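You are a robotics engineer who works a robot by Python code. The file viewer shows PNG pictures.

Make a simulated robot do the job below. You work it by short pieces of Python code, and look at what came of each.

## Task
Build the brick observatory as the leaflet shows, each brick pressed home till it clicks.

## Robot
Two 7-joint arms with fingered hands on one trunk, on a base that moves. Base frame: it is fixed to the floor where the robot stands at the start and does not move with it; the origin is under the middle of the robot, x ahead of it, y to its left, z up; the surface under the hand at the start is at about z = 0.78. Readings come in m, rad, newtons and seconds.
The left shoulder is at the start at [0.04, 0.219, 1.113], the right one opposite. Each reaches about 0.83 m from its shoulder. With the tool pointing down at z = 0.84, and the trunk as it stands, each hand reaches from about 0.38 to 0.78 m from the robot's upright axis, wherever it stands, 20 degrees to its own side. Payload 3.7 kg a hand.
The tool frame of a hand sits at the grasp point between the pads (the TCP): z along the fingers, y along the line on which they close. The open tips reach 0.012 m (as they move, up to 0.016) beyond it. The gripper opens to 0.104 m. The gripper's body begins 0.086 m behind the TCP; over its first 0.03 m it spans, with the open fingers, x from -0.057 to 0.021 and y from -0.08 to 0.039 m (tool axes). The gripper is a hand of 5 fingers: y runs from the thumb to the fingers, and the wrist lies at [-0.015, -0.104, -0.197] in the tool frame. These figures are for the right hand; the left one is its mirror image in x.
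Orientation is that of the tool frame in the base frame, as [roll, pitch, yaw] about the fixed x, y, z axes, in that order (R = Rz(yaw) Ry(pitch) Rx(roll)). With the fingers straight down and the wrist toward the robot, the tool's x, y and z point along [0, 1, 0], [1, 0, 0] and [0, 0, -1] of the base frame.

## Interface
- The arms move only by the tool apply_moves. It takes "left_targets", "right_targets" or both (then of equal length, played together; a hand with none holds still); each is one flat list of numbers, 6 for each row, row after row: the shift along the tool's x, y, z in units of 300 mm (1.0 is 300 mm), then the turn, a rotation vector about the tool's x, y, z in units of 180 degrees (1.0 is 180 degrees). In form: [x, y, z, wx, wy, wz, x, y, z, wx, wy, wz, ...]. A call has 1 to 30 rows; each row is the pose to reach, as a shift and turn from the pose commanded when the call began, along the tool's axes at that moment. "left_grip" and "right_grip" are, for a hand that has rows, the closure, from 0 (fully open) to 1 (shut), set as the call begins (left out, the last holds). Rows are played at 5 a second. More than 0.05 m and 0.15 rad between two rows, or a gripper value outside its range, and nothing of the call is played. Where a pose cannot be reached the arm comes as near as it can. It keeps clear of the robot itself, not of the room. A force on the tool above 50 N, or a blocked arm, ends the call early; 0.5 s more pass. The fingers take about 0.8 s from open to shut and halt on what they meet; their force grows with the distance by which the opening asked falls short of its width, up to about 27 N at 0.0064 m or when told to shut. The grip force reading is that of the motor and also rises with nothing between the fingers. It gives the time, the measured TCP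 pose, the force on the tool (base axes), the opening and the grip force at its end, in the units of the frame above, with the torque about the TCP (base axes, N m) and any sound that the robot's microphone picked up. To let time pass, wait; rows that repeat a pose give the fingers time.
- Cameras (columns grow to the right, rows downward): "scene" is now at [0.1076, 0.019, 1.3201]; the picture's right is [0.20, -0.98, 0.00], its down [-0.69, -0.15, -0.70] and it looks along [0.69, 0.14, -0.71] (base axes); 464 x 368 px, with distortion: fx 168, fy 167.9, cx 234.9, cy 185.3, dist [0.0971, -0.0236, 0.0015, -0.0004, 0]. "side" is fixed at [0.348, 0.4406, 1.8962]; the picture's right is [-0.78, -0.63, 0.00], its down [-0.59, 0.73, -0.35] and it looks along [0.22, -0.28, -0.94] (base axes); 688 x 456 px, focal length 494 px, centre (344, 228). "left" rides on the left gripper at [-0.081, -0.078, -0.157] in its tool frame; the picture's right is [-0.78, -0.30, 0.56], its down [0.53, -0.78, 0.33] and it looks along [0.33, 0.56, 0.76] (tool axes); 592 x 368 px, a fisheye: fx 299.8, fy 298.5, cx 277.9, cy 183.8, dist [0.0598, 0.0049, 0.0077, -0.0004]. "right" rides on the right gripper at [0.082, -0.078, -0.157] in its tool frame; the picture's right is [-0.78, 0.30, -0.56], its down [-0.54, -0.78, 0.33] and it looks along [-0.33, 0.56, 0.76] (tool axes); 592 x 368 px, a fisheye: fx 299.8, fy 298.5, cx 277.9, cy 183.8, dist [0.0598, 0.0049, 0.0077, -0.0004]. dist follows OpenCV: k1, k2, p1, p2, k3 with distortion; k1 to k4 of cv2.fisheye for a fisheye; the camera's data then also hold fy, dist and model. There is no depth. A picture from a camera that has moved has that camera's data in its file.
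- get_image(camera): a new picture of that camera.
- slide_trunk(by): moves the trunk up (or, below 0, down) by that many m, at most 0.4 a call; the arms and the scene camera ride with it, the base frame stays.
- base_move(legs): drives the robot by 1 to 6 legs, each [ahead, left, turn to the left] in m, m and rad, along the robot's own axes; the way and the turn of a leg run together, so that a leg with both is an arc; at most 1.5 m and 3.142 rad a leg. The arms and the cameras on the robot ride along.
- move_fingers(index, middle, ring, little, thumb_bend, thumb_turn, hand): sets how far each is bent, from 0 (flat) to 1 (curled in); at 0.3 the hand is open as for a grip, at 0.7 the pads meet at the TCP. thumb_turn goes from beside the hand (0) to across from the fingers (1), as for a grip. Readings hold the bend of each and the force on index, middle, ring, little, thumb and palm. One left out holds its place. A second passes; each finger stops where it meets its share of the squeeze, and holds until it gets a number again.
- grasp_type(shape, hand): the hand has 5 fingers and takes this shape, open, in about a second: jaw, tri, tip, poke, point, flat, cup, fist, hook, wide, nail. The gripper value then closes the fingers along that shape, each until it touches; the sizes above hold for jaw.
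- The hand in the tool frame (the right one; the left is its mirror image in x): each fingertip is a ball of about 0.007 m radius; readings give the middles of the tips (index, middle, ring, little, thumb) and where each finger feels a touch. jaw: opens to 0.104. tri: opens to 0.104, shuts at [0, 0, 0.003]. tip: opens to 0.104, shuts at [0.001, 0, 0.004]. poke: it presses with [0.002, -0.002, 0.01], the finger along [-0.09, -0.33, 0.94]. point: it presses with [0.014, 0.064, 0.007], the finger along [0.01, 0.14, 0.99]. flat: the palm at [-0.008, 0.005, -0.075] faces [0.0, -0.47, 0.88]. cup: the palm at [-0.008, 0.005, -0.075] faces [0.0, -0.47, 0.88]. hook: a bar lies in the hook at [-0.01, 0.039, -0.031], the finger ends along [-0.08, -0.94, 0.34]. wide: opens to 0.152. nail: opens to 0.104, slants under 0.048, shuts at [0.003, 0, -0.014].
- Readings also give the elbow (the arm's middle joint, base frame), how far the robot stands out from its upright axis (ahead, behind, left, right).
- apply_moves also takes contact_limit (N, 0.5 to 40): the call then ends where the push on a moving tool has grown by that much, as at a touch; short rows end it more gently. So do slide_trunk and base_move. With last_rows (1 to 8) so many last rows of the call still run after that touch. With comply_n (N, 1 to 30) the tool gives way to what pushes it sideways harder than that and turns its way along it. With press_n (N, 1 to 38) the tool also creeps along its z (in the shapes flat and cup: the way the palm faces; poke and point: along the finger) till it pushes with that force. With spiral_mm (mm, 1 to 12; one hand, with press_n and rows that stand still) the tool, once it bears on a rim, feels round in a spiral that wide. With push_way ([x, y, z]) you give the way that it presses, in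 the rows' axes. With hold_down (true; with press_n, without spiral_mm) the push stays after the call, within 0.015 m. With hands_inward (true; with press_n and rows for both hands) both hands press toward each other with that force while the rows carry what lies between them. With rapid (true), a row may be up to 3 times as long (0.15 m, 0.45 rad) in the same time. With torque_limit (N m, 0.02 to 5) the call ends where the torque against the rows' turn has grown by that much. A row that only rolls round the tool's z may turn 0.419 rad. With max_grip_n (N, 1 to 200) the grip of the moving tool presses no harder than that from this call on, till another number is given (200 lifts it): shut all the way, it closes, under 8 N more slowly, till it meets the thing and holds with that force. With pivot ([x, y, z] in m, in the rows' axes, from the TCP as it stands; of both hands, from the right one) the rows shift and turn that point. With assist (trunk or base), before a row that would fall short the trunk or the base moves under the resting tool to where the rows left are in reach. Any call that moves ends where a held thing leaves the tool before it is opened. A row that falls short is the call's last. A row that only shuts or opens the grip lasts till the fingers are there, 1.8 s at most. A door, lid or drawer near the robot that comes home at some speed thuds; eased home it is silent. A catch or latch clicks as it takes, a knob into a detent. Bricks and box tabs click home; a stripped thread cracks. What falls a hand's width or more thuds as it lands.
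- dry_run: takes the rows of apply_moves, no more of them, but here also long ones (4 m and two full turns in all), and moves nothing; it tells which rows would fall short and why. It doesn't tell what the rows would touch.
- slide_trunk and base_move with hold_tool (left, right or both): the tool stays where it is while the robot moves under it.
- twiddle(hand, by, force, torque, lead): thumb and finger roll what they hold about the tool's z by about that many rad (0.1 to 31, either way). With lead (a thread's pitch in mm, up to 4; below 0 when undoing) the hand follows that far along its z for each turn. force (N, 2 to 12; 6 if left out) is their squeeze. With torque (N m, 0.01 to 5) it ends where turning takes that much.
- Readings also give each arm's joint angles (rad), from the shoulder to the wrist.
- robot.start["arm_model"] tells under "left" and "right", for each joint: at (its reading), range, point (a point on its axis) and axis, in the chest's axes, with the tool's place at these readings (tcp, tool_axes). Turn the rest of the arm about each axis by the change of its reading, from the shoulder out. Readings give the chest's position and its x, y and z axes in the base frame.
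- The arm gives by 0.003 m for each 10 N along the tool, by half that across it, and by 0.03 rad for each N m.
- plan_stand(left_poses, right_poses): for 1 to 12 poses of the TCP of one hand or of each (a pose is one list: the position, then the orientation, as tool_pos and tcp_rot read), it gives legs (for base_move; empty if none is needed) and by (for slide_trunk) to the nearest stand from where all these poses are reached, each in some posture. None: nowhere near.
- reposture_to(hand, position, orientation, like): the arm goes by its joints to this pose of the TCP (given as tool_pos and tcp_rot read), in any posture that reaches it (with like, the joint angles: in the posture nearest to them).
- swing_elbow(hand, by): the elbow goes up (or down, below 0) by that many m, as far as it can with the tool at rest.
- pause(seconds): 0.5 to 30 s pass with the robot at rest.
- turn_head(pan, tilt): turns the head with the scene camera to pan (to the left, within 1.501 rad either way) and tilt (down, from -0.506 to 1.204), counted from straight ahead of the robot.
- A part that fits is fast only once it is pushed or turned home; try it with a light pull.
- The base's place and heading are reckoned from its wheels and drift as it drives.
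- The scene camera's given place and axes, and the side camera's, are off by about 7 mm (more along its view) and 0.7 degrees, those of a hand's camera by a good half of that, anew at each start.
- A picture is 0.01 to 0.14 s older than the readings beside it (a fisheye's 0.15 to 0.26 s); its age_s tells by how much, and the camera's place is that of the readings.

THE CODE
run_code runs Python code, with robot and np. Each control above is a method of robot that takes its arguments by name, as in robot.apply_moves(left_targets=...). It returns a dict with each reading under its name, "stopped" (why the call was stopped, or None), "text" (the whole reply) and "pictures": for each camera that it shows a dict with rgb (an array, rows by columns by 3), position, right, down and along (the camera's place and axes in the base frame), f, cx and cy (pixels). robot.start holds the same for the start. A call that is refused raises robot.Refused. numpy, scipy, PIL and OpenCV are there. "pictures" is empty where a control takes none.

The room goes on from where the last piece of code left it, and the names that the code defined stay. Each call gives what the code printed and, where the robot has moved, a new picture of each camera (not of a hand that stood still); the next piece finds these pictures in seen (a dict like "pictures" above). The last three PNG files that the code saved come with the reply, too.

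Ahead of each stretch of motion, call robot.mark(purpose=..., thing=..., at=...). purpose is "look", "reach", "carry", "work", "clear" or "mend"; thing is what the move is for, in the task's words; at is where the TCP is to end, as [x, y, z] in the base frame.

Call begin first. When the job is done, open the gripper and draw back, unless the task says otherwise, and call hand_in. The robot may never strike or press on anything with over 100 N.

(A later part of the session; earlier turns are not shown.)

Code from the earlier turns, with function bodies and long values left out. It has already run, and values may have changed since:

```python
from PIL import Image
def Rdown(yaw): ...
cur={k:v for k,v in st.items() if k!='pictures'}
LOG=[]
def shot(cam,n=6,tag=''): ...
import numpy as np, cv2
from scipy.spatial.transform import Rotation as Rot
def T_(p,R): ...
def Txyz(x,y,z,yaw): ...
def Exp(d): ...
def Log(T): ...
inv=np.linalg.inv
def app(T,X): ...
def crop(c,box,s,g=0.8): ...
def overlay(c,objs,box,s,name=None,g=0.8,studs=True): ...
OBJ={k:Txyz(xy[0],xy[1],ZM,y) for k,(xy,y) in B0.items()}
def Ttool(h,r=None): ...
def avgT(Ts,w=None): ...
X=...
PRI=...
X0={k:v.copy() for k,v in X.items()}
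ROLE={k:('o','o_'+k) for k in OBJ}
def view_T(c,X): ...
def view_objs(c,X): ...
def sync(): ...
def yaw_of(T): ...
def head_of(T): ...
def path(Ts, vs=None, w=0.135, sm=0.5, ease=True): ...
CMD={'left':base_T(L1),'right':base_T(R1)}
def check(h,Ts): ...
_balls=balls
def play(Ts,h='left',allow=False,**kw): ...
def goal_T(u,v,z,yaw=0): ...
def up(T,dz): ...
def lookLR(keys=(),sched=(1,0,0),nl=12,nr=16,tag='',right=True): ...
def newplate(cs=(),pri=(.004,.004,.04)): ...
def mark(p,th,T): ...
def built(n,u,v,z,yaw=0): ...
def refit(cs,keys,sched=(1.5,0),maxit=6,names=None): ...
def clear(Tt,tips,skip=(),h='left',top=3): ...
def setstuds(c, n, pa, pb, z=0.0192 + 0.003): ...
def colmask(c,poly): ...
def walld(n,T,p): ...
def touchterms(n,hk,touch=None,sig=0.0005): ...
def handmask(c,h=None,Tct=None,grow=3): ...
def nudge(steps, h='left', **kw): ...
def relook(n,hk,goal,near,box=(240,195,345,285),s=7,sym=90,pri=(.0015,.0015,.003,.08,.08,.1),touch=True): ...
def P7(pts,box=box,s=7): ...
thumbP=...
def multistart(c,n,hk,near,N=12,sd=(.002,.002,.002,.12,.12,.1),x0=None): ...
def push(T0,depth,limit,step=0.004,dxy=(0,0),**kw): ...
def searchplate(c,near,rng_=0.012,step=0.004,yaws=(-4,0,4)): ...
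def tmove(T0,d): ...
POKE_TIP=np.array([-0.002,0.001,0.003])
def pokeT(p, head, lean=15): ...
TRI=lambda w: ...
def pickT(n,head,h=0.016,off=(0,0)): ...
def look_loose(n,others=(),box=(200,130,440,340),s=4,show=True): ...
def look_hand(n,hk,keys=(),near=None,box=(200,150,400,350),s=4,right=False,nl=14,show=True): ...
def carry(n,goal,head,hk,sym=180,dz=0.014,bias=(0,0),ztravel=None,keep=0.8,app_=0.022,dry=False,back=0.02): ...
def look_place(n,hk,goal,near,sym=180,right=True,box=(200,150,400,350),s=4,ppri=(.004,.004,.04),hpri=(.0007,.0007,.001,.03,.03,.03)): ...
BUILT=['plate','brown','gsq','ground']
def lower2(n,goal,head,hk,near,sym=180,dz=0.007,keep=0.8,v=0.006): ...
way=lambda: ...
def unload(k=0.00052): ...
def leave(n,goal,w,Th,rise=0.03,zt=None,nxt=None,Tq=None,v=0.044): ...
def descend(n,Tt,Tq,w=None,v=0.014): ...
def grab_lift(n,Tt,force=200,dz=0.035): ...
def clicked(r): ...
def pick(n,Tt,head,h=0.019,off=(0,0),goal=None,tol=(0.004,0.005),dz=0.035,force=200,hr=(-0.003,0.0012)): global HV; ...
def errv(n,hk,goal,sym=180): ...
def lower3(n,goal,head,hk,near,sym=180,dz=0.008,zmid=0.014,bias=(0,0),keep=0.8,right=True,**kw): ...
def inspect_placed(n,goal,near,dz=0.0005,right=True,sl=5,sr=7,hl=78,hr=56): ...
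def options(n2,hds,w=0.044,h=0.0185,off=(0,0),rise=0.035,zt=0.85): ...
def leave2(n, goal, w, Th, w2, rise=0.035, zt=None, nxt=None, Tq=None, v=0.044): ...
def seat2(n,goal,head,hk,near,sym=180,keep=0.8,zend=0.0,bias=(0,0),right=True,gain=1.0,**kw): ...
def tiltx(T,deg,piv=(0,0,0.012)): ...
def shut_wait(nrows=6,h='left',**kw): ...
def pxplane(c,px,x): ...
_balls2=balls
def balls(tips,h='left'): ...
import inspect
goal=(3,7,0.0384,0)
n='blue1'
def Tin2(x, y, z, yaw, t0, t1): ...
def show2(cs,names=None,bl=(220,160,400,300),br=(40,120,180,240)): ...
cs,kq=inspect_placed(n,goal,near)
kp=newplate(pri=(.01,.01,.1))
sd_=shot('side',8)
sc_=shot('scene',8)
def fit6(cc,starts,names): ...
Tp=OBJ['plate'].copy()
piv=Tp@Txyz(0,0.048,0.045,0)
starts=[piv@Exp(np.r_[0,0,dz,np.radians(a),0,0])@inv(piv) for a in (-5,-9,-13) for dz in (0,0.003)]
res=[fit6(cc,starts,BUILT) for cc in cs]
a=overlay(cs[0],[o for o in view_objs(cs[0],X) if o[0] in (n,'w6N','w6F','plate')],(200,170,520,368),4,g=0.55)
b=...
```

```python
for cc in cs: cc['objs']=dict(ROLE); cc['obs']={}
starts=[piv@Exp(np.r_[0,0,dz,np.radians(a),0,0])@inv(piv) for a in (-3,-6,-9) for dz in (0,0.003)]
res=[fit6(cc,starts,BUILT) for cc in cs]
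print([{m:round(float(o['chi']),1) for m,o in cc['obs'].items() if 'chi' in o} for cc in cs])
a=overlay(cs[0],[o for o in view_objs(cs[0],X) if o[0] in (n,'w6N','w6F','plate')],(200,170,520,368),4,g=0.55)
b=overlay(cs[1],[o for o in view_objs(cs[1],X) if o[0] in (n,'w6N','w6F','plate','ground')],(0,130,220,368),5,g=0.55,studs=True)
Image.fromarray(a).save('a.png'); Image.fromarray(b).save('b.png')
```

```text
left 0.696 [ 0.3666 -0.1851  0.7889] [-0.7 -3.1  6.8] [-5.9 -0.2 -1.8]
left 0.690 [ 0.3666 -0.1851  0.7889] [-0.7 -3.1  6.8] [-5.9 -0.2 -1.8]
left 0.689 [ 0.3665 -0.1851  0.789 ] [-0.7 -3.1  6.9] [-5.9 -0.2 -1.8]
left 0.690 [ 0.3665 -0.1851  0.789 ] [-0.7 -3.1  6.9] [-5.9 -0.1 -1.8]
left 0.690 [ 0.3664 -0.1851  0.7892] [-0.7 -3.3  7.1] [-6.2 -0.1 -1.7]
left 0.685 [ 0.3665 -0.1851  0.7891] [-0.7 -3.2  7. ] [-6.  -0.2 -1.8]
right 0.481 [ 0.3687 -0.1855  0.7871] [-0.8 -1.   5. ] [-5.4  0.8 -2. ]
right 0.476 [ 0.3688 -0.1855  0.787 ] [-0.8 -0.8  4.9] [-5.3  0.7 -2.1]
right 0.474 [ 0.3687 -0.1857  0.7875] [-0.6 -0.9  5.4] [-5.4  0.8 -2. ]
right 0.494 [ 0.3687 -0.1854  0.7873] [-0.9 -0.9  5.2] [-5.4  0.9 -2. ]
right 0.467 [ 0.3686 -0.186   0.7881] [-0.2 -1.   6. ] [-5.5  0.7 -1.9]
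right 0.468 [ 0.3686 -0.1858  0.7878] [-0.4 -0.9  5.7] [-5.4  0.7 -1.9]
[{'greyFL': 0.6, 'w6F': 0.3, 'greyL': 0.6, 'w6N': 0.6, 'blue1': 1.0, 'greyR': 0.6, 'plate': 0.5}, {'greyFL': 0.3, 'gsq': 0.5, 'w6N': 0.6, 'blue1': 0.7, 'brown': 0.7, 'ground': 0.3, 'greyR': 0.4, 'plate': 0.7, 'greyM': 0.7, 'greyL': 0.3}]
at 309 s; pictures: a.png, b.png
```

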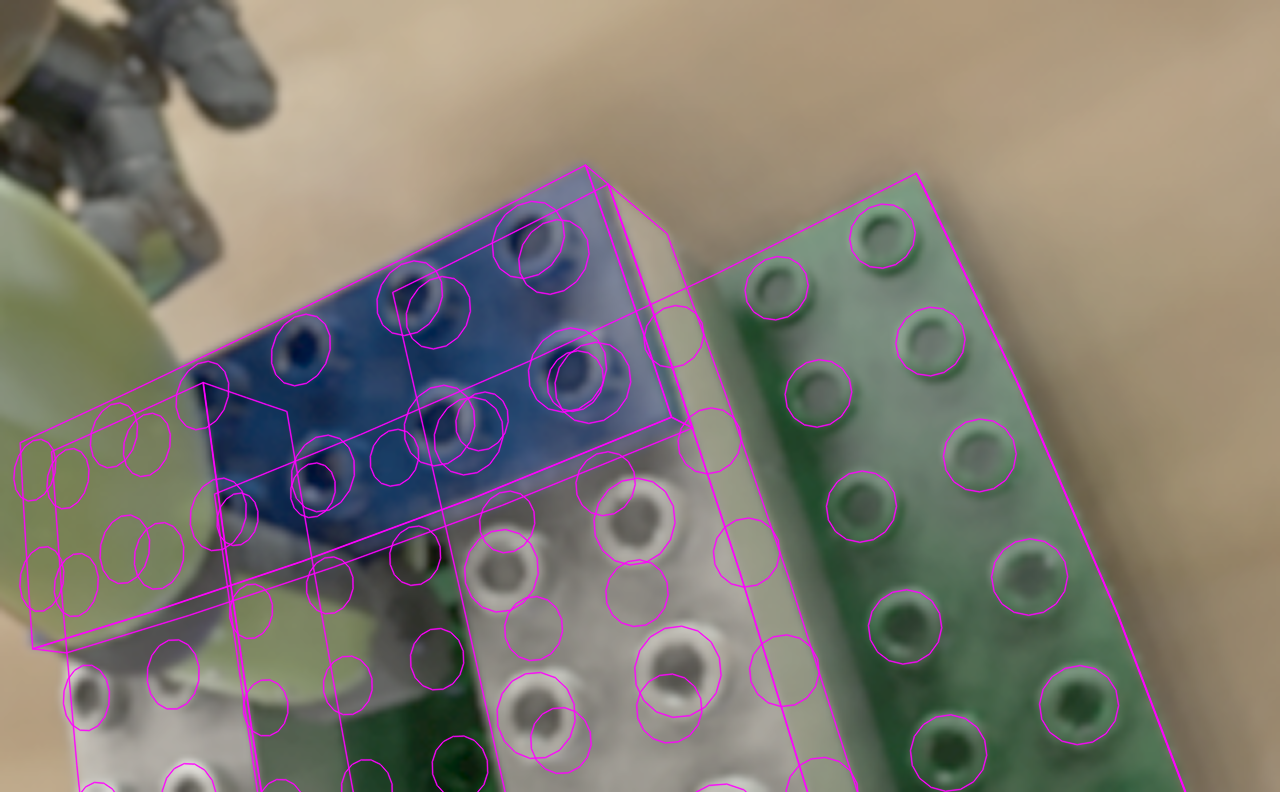

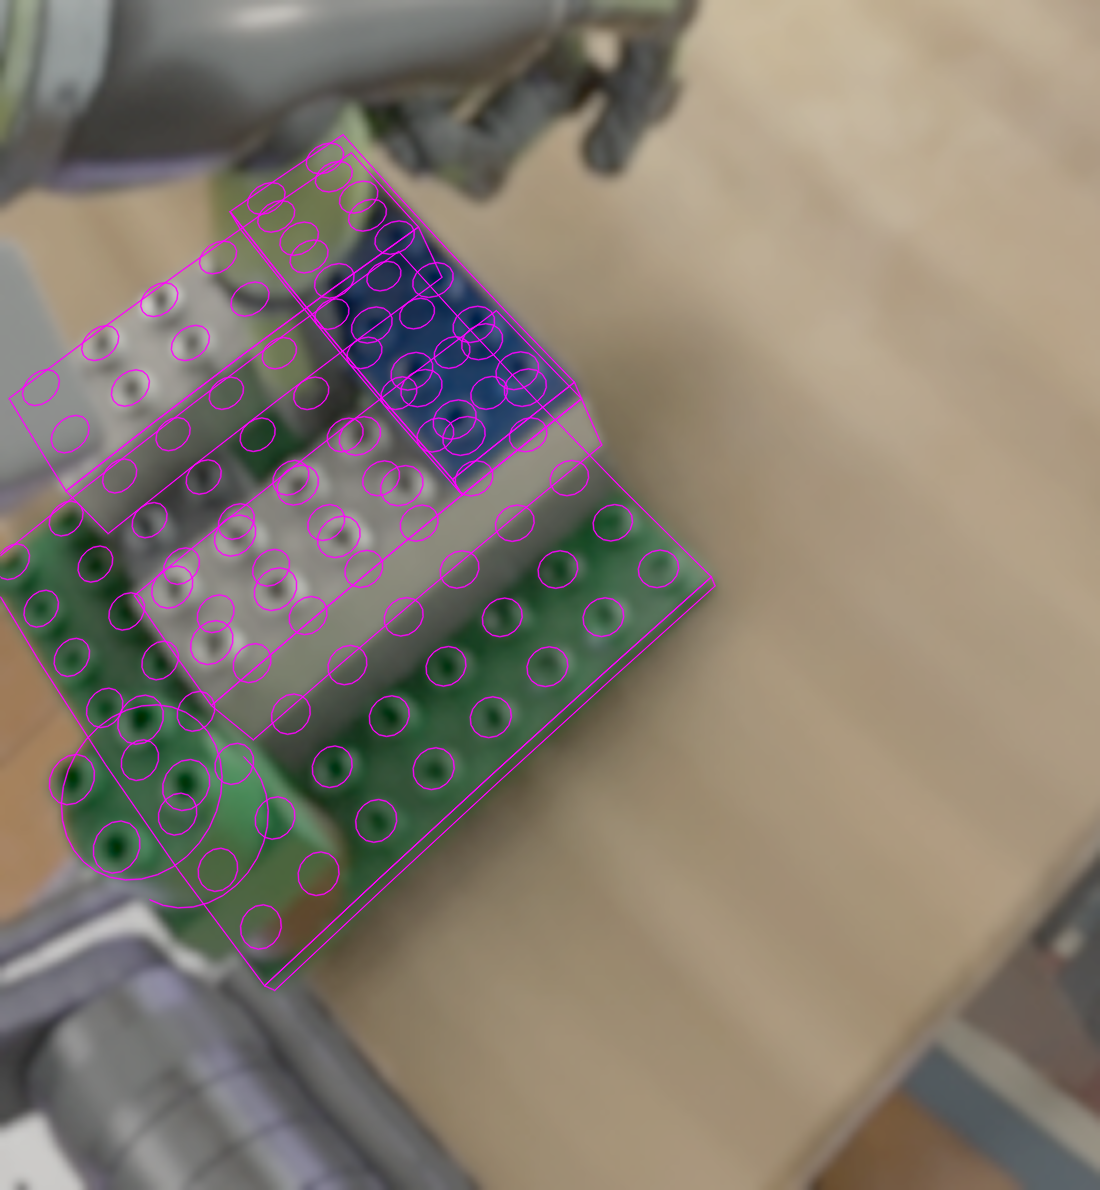

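```python
Tm=res[0]; Tt=Ttool('left'); Mi=inv(Tm)@Tt
tips=np.array(cur['left_fingertips'])
print('tips in model (mm)',(app(Mi,tips)*1e3).round(1).tolist()); print('touch',(app(Mi,np.array([cur['left_touch'][4]]))*1e3).round(1))
print('blue',(inv(OBJ['plate'])@goal_T(*goal))[:3,3]*1e3,'grey FL',(inv(OBJ['plate'])@OBJ['greyFL'])[:3,3]*1e3)
print(Log(Mi), cur['left_bend'])
for tag,d in LOG[-9:]: print(tag,d['time'],d['left_bend'],(np.array(d['left_fingertips'])[[0,4]]*1e3).round(1).tolist(),d['left_finger forces'],d.get('left_touch'))
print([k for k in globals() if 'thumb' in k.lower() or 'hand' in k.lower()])
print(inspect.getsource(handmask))
```

```text
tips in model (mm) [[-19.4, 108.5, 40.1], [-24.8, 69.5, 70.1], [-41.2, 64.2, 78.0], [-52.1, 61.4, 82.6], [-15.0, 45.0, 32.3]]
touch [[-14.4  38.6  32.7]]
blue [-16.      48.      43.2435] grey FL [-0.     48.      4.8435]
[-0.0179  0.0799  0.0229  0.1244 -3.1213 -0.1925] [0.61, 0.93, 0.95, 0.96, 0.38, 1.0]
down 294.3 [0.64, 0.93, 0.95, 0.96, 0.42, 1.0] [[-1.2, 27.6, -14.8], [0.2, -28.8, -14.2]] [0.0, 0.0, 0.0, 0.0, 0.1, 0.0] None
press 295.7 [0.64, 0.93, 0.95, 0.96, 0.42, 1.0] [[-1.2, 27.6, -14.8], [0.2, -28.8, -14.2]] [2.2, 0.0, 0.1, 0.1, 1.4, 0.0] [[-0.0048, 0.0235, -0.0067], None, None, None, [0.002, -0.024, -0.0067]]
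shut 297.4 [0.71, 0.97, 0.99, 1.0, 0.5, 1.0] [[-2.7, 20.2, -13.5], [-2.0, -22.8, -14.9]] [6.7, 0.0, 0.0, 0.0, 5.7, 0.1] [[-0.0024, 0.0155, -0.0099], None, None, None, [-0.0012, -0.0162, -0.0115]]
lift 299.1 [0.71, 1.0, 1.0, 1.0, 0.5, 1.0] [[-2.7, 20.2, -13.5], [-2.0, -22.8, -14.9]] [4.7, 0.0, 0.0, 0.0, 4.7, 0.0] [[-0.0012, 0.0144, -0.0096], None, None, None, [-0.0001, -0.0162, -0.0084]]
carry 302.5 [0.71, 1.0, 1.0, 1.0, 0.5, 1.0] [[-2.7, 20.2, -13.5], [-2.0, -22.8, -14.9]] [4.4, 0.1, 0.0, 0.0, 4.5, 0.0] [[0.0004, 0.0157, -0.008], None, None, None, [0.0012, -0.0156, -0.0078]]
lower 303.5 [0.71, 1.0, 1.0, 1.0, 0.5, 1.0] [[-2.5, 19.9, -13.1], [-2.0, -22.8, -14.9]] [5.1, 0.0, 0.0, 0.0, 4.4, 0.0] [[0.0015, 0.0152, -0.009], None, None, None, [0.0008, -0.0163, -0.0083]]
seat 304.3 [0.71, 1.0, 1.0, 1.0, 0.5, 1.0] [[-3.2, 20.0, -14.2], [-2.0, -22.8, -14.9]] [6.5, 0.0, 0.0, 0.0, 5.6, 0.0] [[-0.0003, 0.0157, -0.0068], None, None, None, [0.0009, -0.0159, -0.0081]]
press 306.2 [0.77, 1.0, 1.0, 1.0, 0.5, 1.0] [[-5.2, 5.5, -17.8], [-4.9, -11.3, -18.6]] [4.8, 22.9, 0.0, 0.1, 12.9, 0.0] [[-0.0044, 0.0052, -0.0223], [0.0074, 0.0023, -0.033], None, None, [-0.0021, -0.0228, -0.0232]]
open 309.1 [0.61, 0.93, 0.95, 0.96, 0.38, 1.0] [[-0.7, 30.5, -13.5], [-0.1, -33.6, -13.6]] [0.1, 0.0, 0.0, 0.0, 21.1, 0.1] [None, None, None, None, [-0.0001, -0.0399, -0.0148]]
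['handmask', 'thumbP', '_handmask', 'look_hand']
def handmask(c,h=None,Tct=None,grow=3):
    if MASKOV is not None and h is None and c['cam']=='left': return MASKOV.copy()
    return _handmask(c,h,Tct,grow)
at 309 s; pictures: none, as the robot has not moved
```

```python
Tt=Ttool('left'); CMD['left']=Tt
Tm=avgT(res,[0.6,0.4]); Mi=inv(Tm)@Tt
yawm=yaw_of(Tm); print(yawm)
# flat pose about the back bottom edge
be=app(Tm,np.array([0,0.064,0.])); Tf=Txyz(0,0,0,yawm); Tf[:3,3]=be-Tf[:3,:3]@[0,0.064,0]; print('back edge z',be[2],'table',OBJ['plate'][2,3]); Tf[2,3]=OBJ['plate'][2,3]
pv=Txyz(-0.015,0.039,0.034,0)
def thumbpose(Tf,extra,dv=0,dz=0): return Tf@Txyz(0,dv,dz,0)@pv@Exp(np.r_[0,0,0,np.radians(extra),0,0])@inv(pv)@Mi
A=thumbpose(Tf,1.0,0.004,0.0005); B=thumbpose(Tf,2.0,0.040,0.0008)
P=path([Tt,A,B],[0.006,0.012],w=0.06,sm=0.3); print(len(P),check('left',P))
print(Tt[:3,3],A[:3,3],B[:3,3], (Tf@Txyz(0,0.04,0,0))[:3,3])
mark('mend','baseplate',B)
r=play(P,tag='mend',allow=True,contact_limit=10)
```

```text
-104.34414832786251
back edge z 0.7822309699948087 table 0.782100884429853
7 every row is in reach
[ 0.4503 -0.1879  0.8035] [ 0.4522 -0.1884  0.8062] [ 0.4873 -0.1973  0.8072] [ 0.4058 -0.1953  0.7821]
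t 311.3 stop stopped in row 6 (left hand): the force on the tool changed by as much as was asked; the commanded pose now lies on the row's line, as far along as the tool got p [ 0.47  -0.194  0.806] head -9.5 tilt 7.0 F [-1.1, 0.2, 0.8] M [-0.02, -0.04, -0.05] w 0.0459 gf 0.0 ff [0.1, 0.0, 0.0, 0.0, 6.3, 0.1]
   > left_touch: [-, -, -, -, [-0.0018, -0.0385, -0.0152]]
   > left joints allow a turn about the tool's z of: [1.571, -1.396]
   > stopped in row 6 (left hand): the force on the tool changed by as much as was asked; the commanded pose now lies on the row's line, as far along as the tool got
at 311 s; pictures: scene, left, side
```

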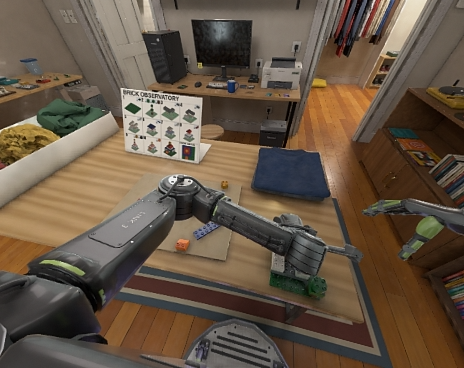

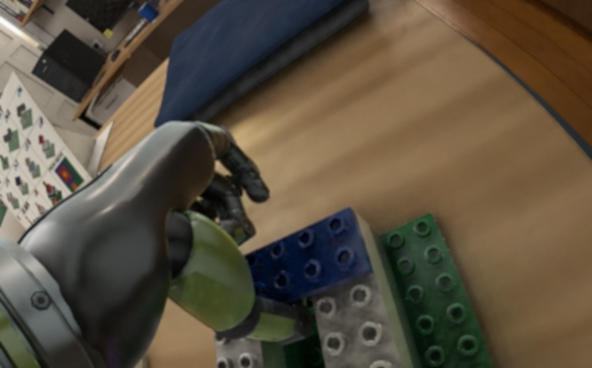

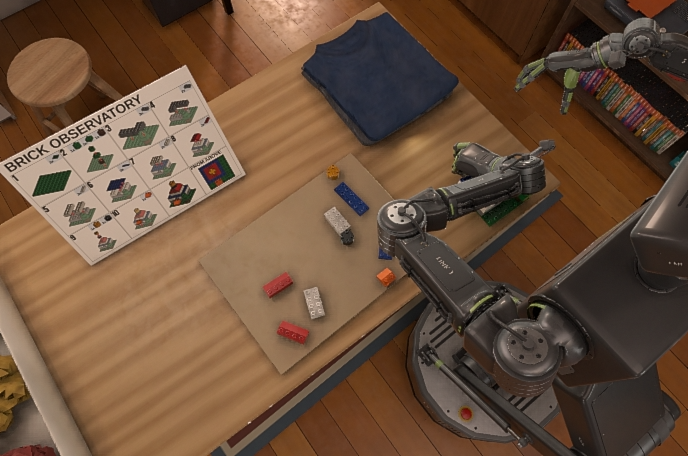

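```python
def look6(guess,angs=(0,-2)):
    k=ROLE['plate'][1]; X[k][:2]=guess[:2,3]; X[k][2]=np.radians(yaw_of(guess)); sync(); newplate(pri=(.01,.01,.1))
    shot('left',2); cs=lookLR([],sched=(),nl=10,nr=10); Tp=OBJ['plate'].copy(); piv=Tp@Txyz(0,0.064,0,0)
    res=[fit6(cc,[piv@Exp(np.r_[0,0,0,np.radians(a),0,0])@inv(piv) for a in angs],BUILT) for cc in cs]
    a=overlay(cs[0],[o for o in view_objs(cs[0],X) if o[0] in (n,'w6N','w6F','plate')],(200,170,520,368),3,g=0.55)
    b=overlay(cs[1],[o for o in view_objs(cs[1],X) if o[0] in (n,'w6N','w6F','plate','ground')],(0,130,220,328),3,g=0.55,studs=False)
    Image.fromarray(np.hstack([a,b])).save('a.png'); return cs,res
cs,res=look6(Ttool('left')@inv(Mi))
Mi2=inv(res[0])@Ttool('left'); print((app(Mi2,np.array([cur['left_fingertips'][4],cur['left_touch'][4]]))*1e3).round(1),Log(Mi2))
```

```text
left 0.610 [ 0.3892 -0.1918  0.7833] [-0.9  0.1  1.2] [-0.1 -0.  -1.5]
left 0.607 [ 0.3892 -0.1918  0.7833] [-0.9  0.2  1.2] [-0.1 -0.  -1.6]
right 0.425 [ 0.3897 -0.1925  0.7817] [-0.4  0.8 -0.4] [-0.1  0.5 -1.5]
right 0.426 [ 0.3897 -0.1926  0.7819] [-0.3  0.8 -0.2] [-0.1  0.5 -1.5]
[[-15.5  45.6  34.2]
 [-13.9  38.6  33.3]] [-0.0198  0.0783  0.0229 -0.169   3.121   0.1938]
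at 311 s; pictures: a.png
```

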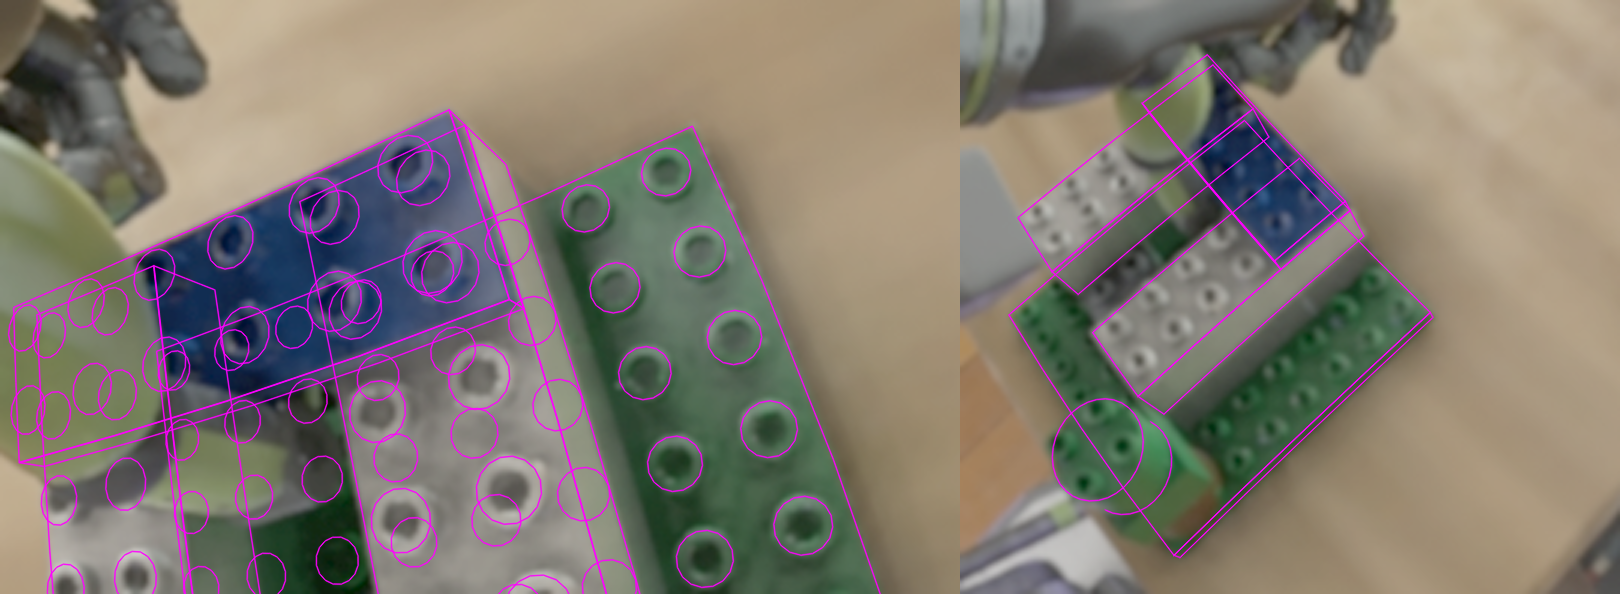

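```python
k=ROLE['plate'][1]; X[k][:]=[0.3895,-0.192,np.radians(yaw_of(res[0]))]; X0[k]=X[k].copy(); sync()
Tp=OBJ['plate'].copy(); Tt=Ttool('left'); CMD['left']=Tt; Mi=inv(Tp)@Tt
pv=Txyz(-0.0155,0.043,0.035,0)
def tp(extra,dv,dz=0,du=0): return Tp@Txyz(du,dv,dz,0)@pv@Exp(np.r_[0,0,0,np.radians(extra),0,0])@inv(pv)@Mi
P=[tp(2,0,0),tp(4,-0.0005,0),tp(5,-0.002,0),tp(5,-0.006,0.0002),tp(5,-0.011,0.0002),tp(5,-0.016,0.0004),tp(5,-0.020,0.001)]
print(check('left',P)); mark('mend','baseplate',P[-1])
r=play(P,tag='mend',allow=True,contact_limit=10)
cs,res=look6(Tp,angs=(0,))
Mi2=inv(res[0])@Ttool('left'); print((app(Mi2,np.array([cur['left_fingertips'][4]]))*1e3).round(1),Log(Mi2))
```

```text
every row is in reach
t 313.2 stop None p [ 0.4515 -0.1899  0.8092] head -9.4 tilt 12.1 F [0.3, 0.7, -1.7] M [-0.02, -0.03, -0.02] w 0.0459 gf 0.0 ff [0.0, 0.0, 0.0, 0.0, 1.0, 0.0]
   > left_touch: [-, -, -, -, [0.0, -0.04, -0.025]]
   > left joints allow a turn about the tool's z of: [1.745, -1.047]
left 0.898 [ 0.3857 -0.1932  0.7831] [ 2.2 -3.3  1. ] [-1.7 -1.2  1.4]
right 1.045 [ 0.388  -0.187   0.7733] [-4.4 -2.8 -8.8] [-1.7 -0.8  1. ]
[[-15.4  28.2  35.8]] [-0.019   0.0621  0.0284  0.1252 -3.1163 -0.3778]
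at 313 s; pictures: scene, left, side, a.png
```

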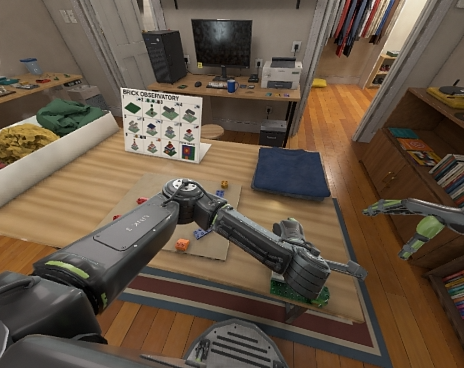

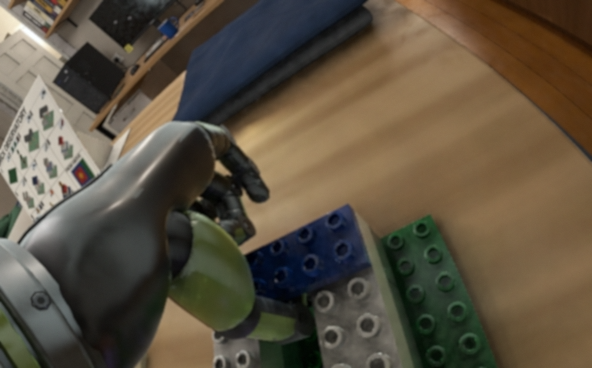

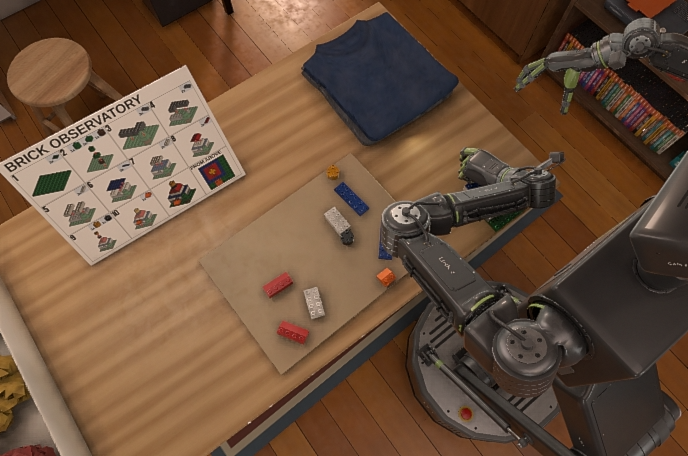

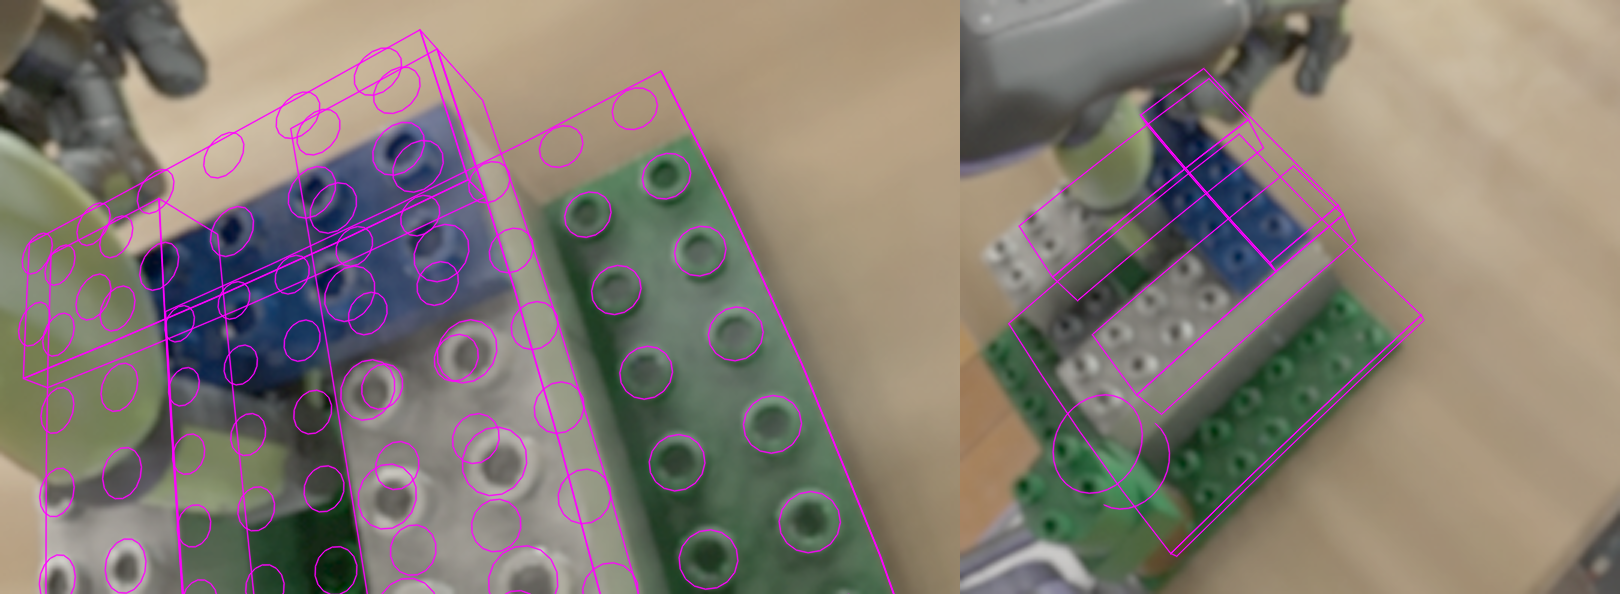

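```python
cs,res=look6(Tp@Txyz(0,-0.019,0,0),angs=(0,2))
Mi2=inv(res[0])@Ttool('left'); print((app(Mi2,np.array([cur['left_fingertips'][4],cur['left_touch'][4]]))*1e3).round(1),Log(Mi2),cur['left_fingertips'][4])
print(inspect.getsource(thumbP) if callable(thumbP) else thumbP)
Image.fromarray(crop(cs[1],(10,140,130,260),9,0.55)).save('b.png')
```

```text
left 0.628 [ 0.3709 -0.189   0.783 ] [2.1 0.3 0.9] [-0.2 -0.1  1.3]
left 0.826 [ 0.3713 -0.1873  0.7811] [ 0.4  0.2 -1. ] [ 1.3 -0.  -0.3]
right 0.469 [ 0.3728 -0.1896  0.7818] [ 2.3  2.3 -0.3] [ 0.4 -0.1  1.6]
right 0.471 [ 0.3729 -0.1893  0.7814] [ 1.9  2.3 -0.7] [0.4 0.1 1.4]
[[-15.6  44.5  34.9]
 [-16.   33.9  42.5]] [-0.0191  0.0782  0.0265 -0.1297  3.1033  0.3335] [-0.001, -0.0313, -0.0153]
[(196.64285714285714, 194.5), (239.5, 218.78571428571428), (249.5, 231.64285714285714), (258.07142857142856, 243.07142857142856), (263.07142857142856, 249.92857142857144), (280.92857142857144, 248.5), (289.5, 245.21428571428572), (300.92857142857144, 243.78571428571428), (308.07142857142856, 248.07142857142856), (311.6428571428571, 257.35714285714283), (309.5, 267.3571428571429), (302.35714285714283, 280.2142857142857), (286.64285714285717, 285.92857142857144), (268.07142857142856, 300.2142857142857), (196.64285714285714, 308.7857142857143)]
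at 313 s; pictures: a.png, b.png
```

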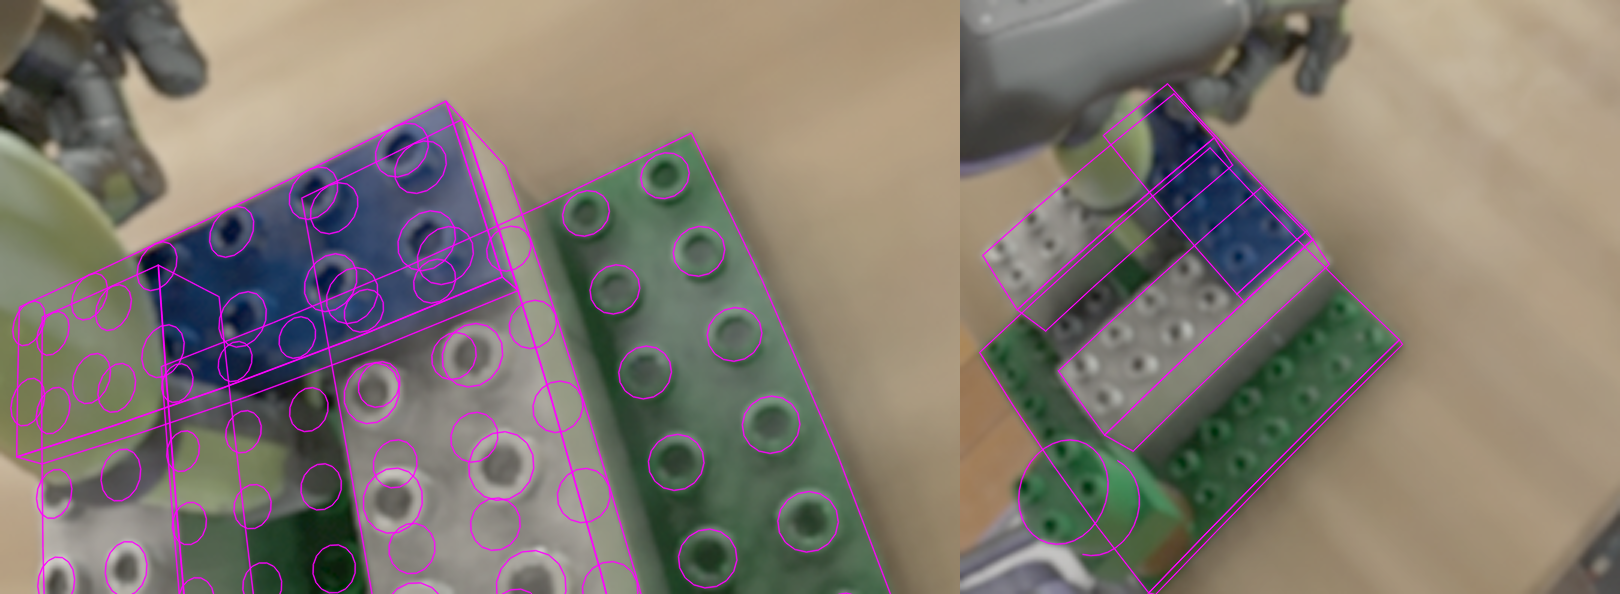

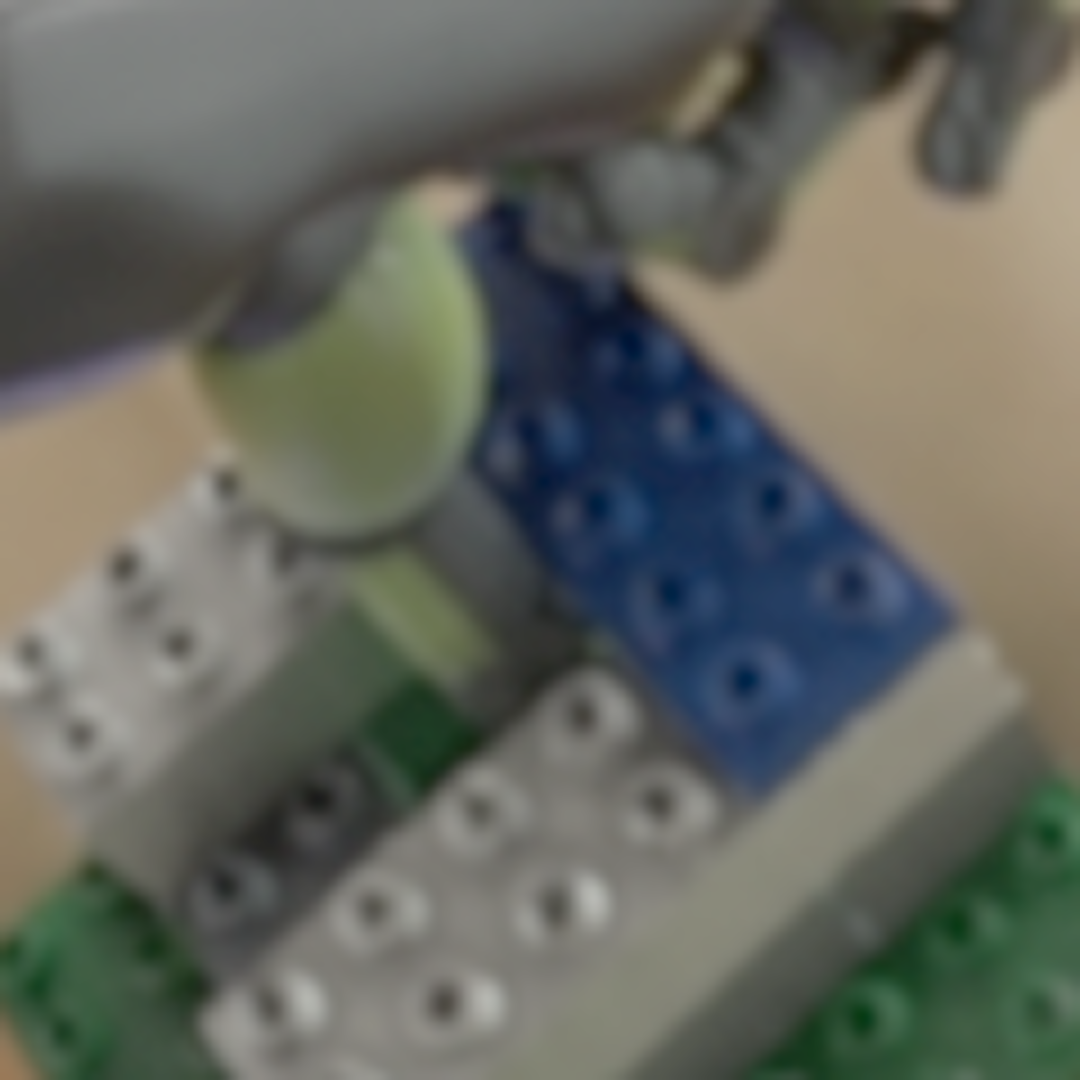

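```python
k=ROLE['plate'][1]; X[k][:]=[0.3715,-0.1892,np.radians(yaw_of(res[0]))]; X0[k]=X[k].copy(); sync()
TR0=Ttool('right'); print(TR0,head_of(TR0),cur['right_joints'] if 'right_joints' in cur else [k for k in cur if k.startswith('right')])
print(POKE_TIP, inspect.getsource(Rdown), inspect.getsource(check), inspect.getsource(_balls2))
print(cur['right_fingertips'])
Tp=OBJ['plate'].copy(); Tp2=Tp@Txyz(0,0.036,0,0); print(Tp2[:3,3],yaw_of(Tp2))
def pokeR(p,head,lean):
    R=Rdown(head)@Rot.from_rotvec(np.radians([-lean,15*0.15,0])).as_matrix(); return T_(np.array(p)-R@(POKE_TIP*[-1,1,1]),R)
for hd in (30,50,75):
  for lean in (20,35):
    p=app(Tp2,np.array([0.048,0.016,0.0048+0.0045+0.007]))
    Tq=pokeR(p,hd,lean); P=path([TR0,up(Tq,0.04),Tq],[0.044,0.02]); print(hd,lean,len(P),Tq[:3,3],app(Tq,np.array([-0.015,-0.104,-0.197])),check('right',P)[:300])
```

```text
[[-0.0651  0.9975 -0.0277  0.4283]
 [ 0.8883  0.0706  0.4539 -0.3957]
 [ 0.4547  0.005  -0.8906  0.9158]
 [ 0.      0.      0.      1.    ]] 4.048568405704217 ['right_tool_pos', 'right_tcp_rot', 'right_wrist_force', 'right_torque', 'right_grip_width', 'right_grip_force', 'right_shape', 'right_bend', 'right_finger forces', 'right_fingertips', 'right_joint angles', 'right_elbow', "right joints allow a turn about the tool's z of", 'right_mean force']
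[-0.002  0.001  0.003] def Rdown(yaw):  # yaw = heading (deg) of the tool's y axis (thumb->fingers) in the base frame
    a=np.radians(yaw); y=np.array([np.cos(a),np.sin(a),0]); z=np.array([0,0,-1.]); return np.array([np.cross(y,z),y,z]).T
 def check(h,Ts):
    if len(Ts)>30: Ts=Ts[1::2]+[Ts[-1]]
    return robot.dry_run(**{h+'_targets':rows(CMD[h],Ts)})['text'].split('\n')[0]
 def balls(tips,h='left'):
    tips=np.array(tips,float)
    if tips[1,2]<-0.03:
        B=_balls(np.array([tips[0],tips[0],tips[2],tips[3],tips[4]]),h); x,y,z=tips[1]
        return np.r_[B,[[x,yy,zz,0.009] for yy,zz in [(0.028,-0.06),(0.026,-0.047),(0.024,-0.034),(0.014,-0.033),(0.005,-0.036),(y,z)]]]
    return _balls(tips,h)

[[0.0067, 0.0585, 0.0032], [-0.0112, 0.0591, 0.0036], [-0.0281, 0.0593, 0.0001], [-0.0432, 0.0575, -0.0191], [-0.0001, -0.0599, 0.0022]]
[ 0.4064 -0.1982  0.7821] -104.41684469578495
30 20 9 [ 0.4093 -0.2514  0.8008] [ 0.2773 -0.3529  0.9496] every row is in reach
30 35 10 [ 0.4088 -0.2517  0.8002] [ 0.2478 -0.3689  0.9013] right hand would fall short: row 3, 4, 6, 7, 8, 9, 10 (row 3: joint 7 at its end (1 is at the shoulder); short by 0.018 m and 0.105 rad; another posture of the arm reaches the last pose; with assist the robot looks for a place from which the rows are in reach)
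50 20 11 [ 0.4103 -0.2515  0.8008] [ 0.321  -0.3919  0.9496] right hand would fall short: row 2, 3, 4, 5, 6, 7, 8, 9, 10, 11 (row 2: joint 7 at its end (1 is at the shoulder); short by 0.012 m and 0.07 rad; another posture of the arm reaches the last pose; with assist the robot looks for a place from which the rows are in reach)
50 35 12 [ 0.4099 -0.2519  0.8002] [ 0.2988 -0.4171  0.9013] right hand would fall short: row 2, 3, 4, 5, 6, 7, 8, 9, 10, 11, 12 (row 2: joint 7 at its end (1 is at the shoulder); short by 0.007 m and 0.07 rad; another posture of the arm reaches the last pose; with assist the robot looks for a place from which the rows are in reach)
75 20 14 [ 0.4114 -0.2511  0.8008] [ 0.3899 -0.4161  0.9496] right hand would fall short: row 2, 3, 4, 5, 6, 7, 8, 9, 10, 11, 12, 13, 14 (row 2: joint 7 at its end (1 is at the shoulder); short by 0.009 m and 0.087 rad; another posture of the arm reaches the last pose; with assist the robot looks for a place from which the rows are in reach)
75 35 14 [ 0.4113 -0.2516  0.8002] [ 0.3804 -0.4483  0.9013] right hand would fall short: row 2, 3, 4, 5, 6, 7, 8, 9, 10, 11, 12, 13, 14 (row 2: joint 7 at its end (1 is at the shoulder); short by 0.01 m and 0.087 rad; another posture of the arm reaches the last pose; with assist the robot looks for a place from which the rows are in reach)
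at 313 s; pictures: scene, side
```

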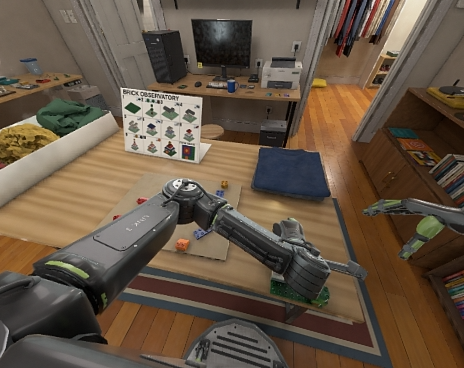

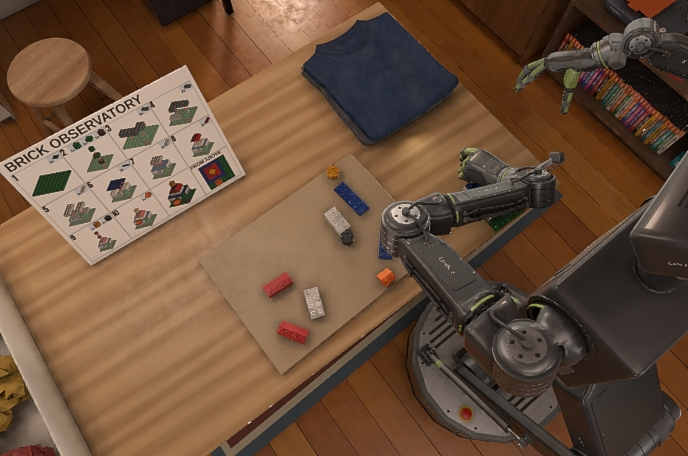

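```python
TH_R=np.array(cur['right_fingertips'][4])
def thumbR(p,head,side,pitch):
    R=Rdown(head)@Rot.from_rotvec([np.radians(-pitch),0,0]).as_matrix()
    ax=np.array([np.cos(np.radians(head)),np.sin(np.radians(head)),0]); R=Rot.from_rotvec(ax*np.radians(side)).as_matrix()@R
    return T_(np.array(p)-R@TH_R,R)
def body(h):
    s=1 if h=='right' else -1
    B=[(0.082,-0.078,-0.157,0.022),(0.05,-0.09,-0.175,0.012),(-0.015,-0.104,-0.197,0.05),(-0.015,-0.06,-0.15,0.038),(-0.017,-0.025,-0.11,0.04),(-0.017,0.01,-0.085,0.04),(0,-0.04,-0.07,0.02)]
    return np.array([[s*x,y,z,r] for x,y,z,r in B])
def gap(TL,TR):
    A=np.r_[body('left'),balls(cur['left_fingertips'])]; B=np.r_[body('right'),_balls(np.array(cur['right_fingertips']),'right')]
    d=np.linalg.norm(app(TL,A[:,:3])[:,None]-app(TR,B[:,:3])[None],axis=2)-A[:,3][:,None]-B[:,3][None]; i,j=np.unravel_index(d.argmin(),d.shape); return round(d.min()*1e3),i,j
TL=Ttool('left'); Mi=inv(Tp)@TL; TL2=Tp2@Mi; TL3=Tp2@Txyz(0,-0.022,0.002,0)@Mi; TL4=up(TL3,0.04)
p=app(Tp2,np.array([0.048,0.032,0.0048+0.0075]))
for hd,side,pitch in [(4,27,10),(4,35,12),(4,42,15),(15,35,12),(-10,35,12),(-10,42,15)]:
    Tq=thumbR(p,hd,side,pitch); P=path([TR0,up(Tq,0.03),Tq],[0.044,0.02])
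    print(hd,side,pitch,len(P),Tq[:3,3],'tips z',((app(Tq,np.array(cur['right_fingertips']))[:,2]-0.782)*1e3).round(),gap(TL2,Tq),gap(TL3,Tq),gap(TL4,Tq),gap(TL2,up(Tq,0.03)),clear(Tq,cur['right_fingertips'],h='right',skip=('plate',),top=1),check('right',P)[:150])
```

```text
4 27 10 8 [ 0.4843 -0.2541  0.8056] tips z [33. 25. 20. 30. 12.] (-19, np.int64(0), np.int64(0)) (-4, np.int64(0), np.int64(0)) (-2, np.int64(0), np.int64(0)) (8, np.int64(0), np.int64(0)) [(8.7, 'greyFL', [0, -60, 2])] every row is in reach
4 35 12 8 [ 0.484  -0.2568  0.8064] tips z [36. 25. 18. 25. 12.] (-17, np.int64(0), np.int64(0)) (-1, np.int64(0), np.int64(0)) (3, np.int64(0), np.int64(0)) (8, np.int64(0), np.int64(0)) [(8.7, 'greyFL', [0, -60, 2])] every row is in reach
4 42 15 8 [ 0.4834 -0.2603  0.8076] tips z [39. 27. 18. 21. 12.] (-4, np.int64(0), np.int64(0)) (7, np.int64(0), np.int64(0)) (15, np.int64(0), np.int64(0)) (12, np.int64(0), np.int64(0)) [(8.7, 'greyFL', [0, -60, 2])] every row is in reach
15 35 12 8 [ 0.4837 -0.2456  0.8064] tips z [36. 25. 18. 25. 12.] (-8, np.int64(0), np.int64(0)) (8, np.int64(0), np.int64(0)) (12, np.int64(0), np.int64(0)) (13, np.int64(18), np.int64(27)) [(8.7, 'greyFL', [0, -60, 2])] every row is in reach
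-10 35 12 8 [ 0.4812 -0.2709  0.8064] tips z [36. 25. 18. 25. 12.] (-25, np.int64(0), np.int64(0)) (-11, np.int64(0), np.int64(0)) (-5, np.int64(0), np.int64(0)) (4, np.int64(0), np.int64(0)) [(8.7, 'greyFL', [0, -60, 2])] every row is in reach
-10 42 15 8 [ 0.4798 -0.2741  0.8076] tips z [39. 27. 18. 21. 12.] (-18, np.int64(0), np.int64(0)) (-10, np.int64(0), np.int64(0)) (1, np.int64(0), np.int64(0)) (4, np.int64(0), np.int64(0)) [(8.7, 'greyFL', [0, -60, 2])] every row is in reach
at 313 s; pictures: scene, side
```

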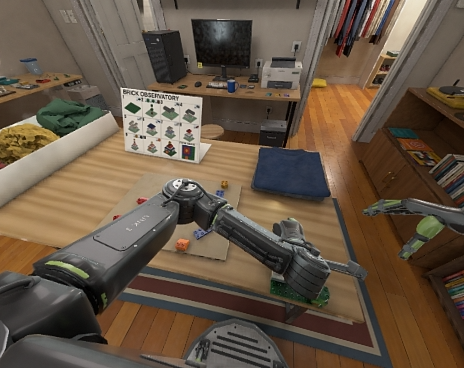

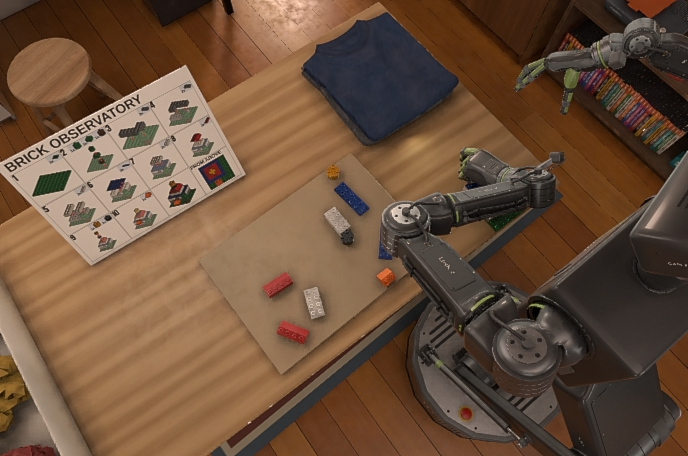

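```python
out=[]
for pname,pm in [('7,7',(0.048,0.048,0.0123)),('7,6',(0.048,0.032,0.0123)),('blue5,7',(0.016,0.048,0.0496+0.0075))]:
  p=app(Tp2,np.array(pm))
  for hd in (-10,4,15,25,35):
    for side in (25,35,45,55):
      for pitch in (-15,-5,0,5,10,15,20):
        Tq=thumbR(p,hd,side,pitch); B=np.r_[body('right')[2:],_balls(np.array(cur['right_fingertips']),'right')]; W=app(Tq,B[:,:3]); far=np.linalg.norm(W-p,axis=1)>0.02
        zc=((W[:,2]-B[:,3])[far].min()-0.782)*1e3
        g=min(gap(T,Tq)[0] for T in (TL2,TL3,TL4)); g=min(g,gap(TL2,up(Tq,0.03))[0])
        if zc>5: out.append((g,round(zc),pname,hd,side,pitch,Tq))
out.sort(key=lambda t:-t[0]); cnt=0
for o in out[:60]:
    P=path([TR0,up(o[-1],0.03),o[-1]],[0.044,0.02]); t=check('right',P)
    if t.startswith('every') or cnt<0: print(o[:-1],len(P),t[:100]); cnt+=1
    if cnt>14: break
```

```text
(13, 12, 'blue5,7', -10, 25, -15) 8 every row is in reach
(13, 31, 'blue5,7', -10, 25, -5) 8 every row is in reach
(13, 11, 'blue5,7', -10, 35, -15) 8 every row is in reach
(13, 27, 'blue5,7', -10, 35, -5) 8 every row is in reach
(13, 36, 'blue5,7', -10, 35, 0) 8 every row is in reach
(13, 44, 'blue5,7', -10, 35, 5) 8 every row is in reach
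(13, 10, 'blue5,7', -10, 45, -15) 8 every row is in reach
(13, 25, 'blue5,7', -10, 45, -5) 8 every row is in reach
(13, 32, 'blue5,7', -10, 45, 0) 8 every row is in reach
(13, 39, 'blue5,7', -10, 45, 5) 8 every row is in reach
(13, 9, 'blue5,7', -10, 55, -15) 8 every row is in reach
(13, 21, 'blue5,7', -10, 55, -5) 8 every row is in reach
(13, 27, 'blue5,7', -10, 55, 0) 8 every row is in reach
(13, 33, 'blue5,7', -10, 55, 5) 8 every row is in reach
(13, 39, 'blue5,7', -10, 55, 10) 9 every row is in reach
at 313 s; pictures: scene, side
```

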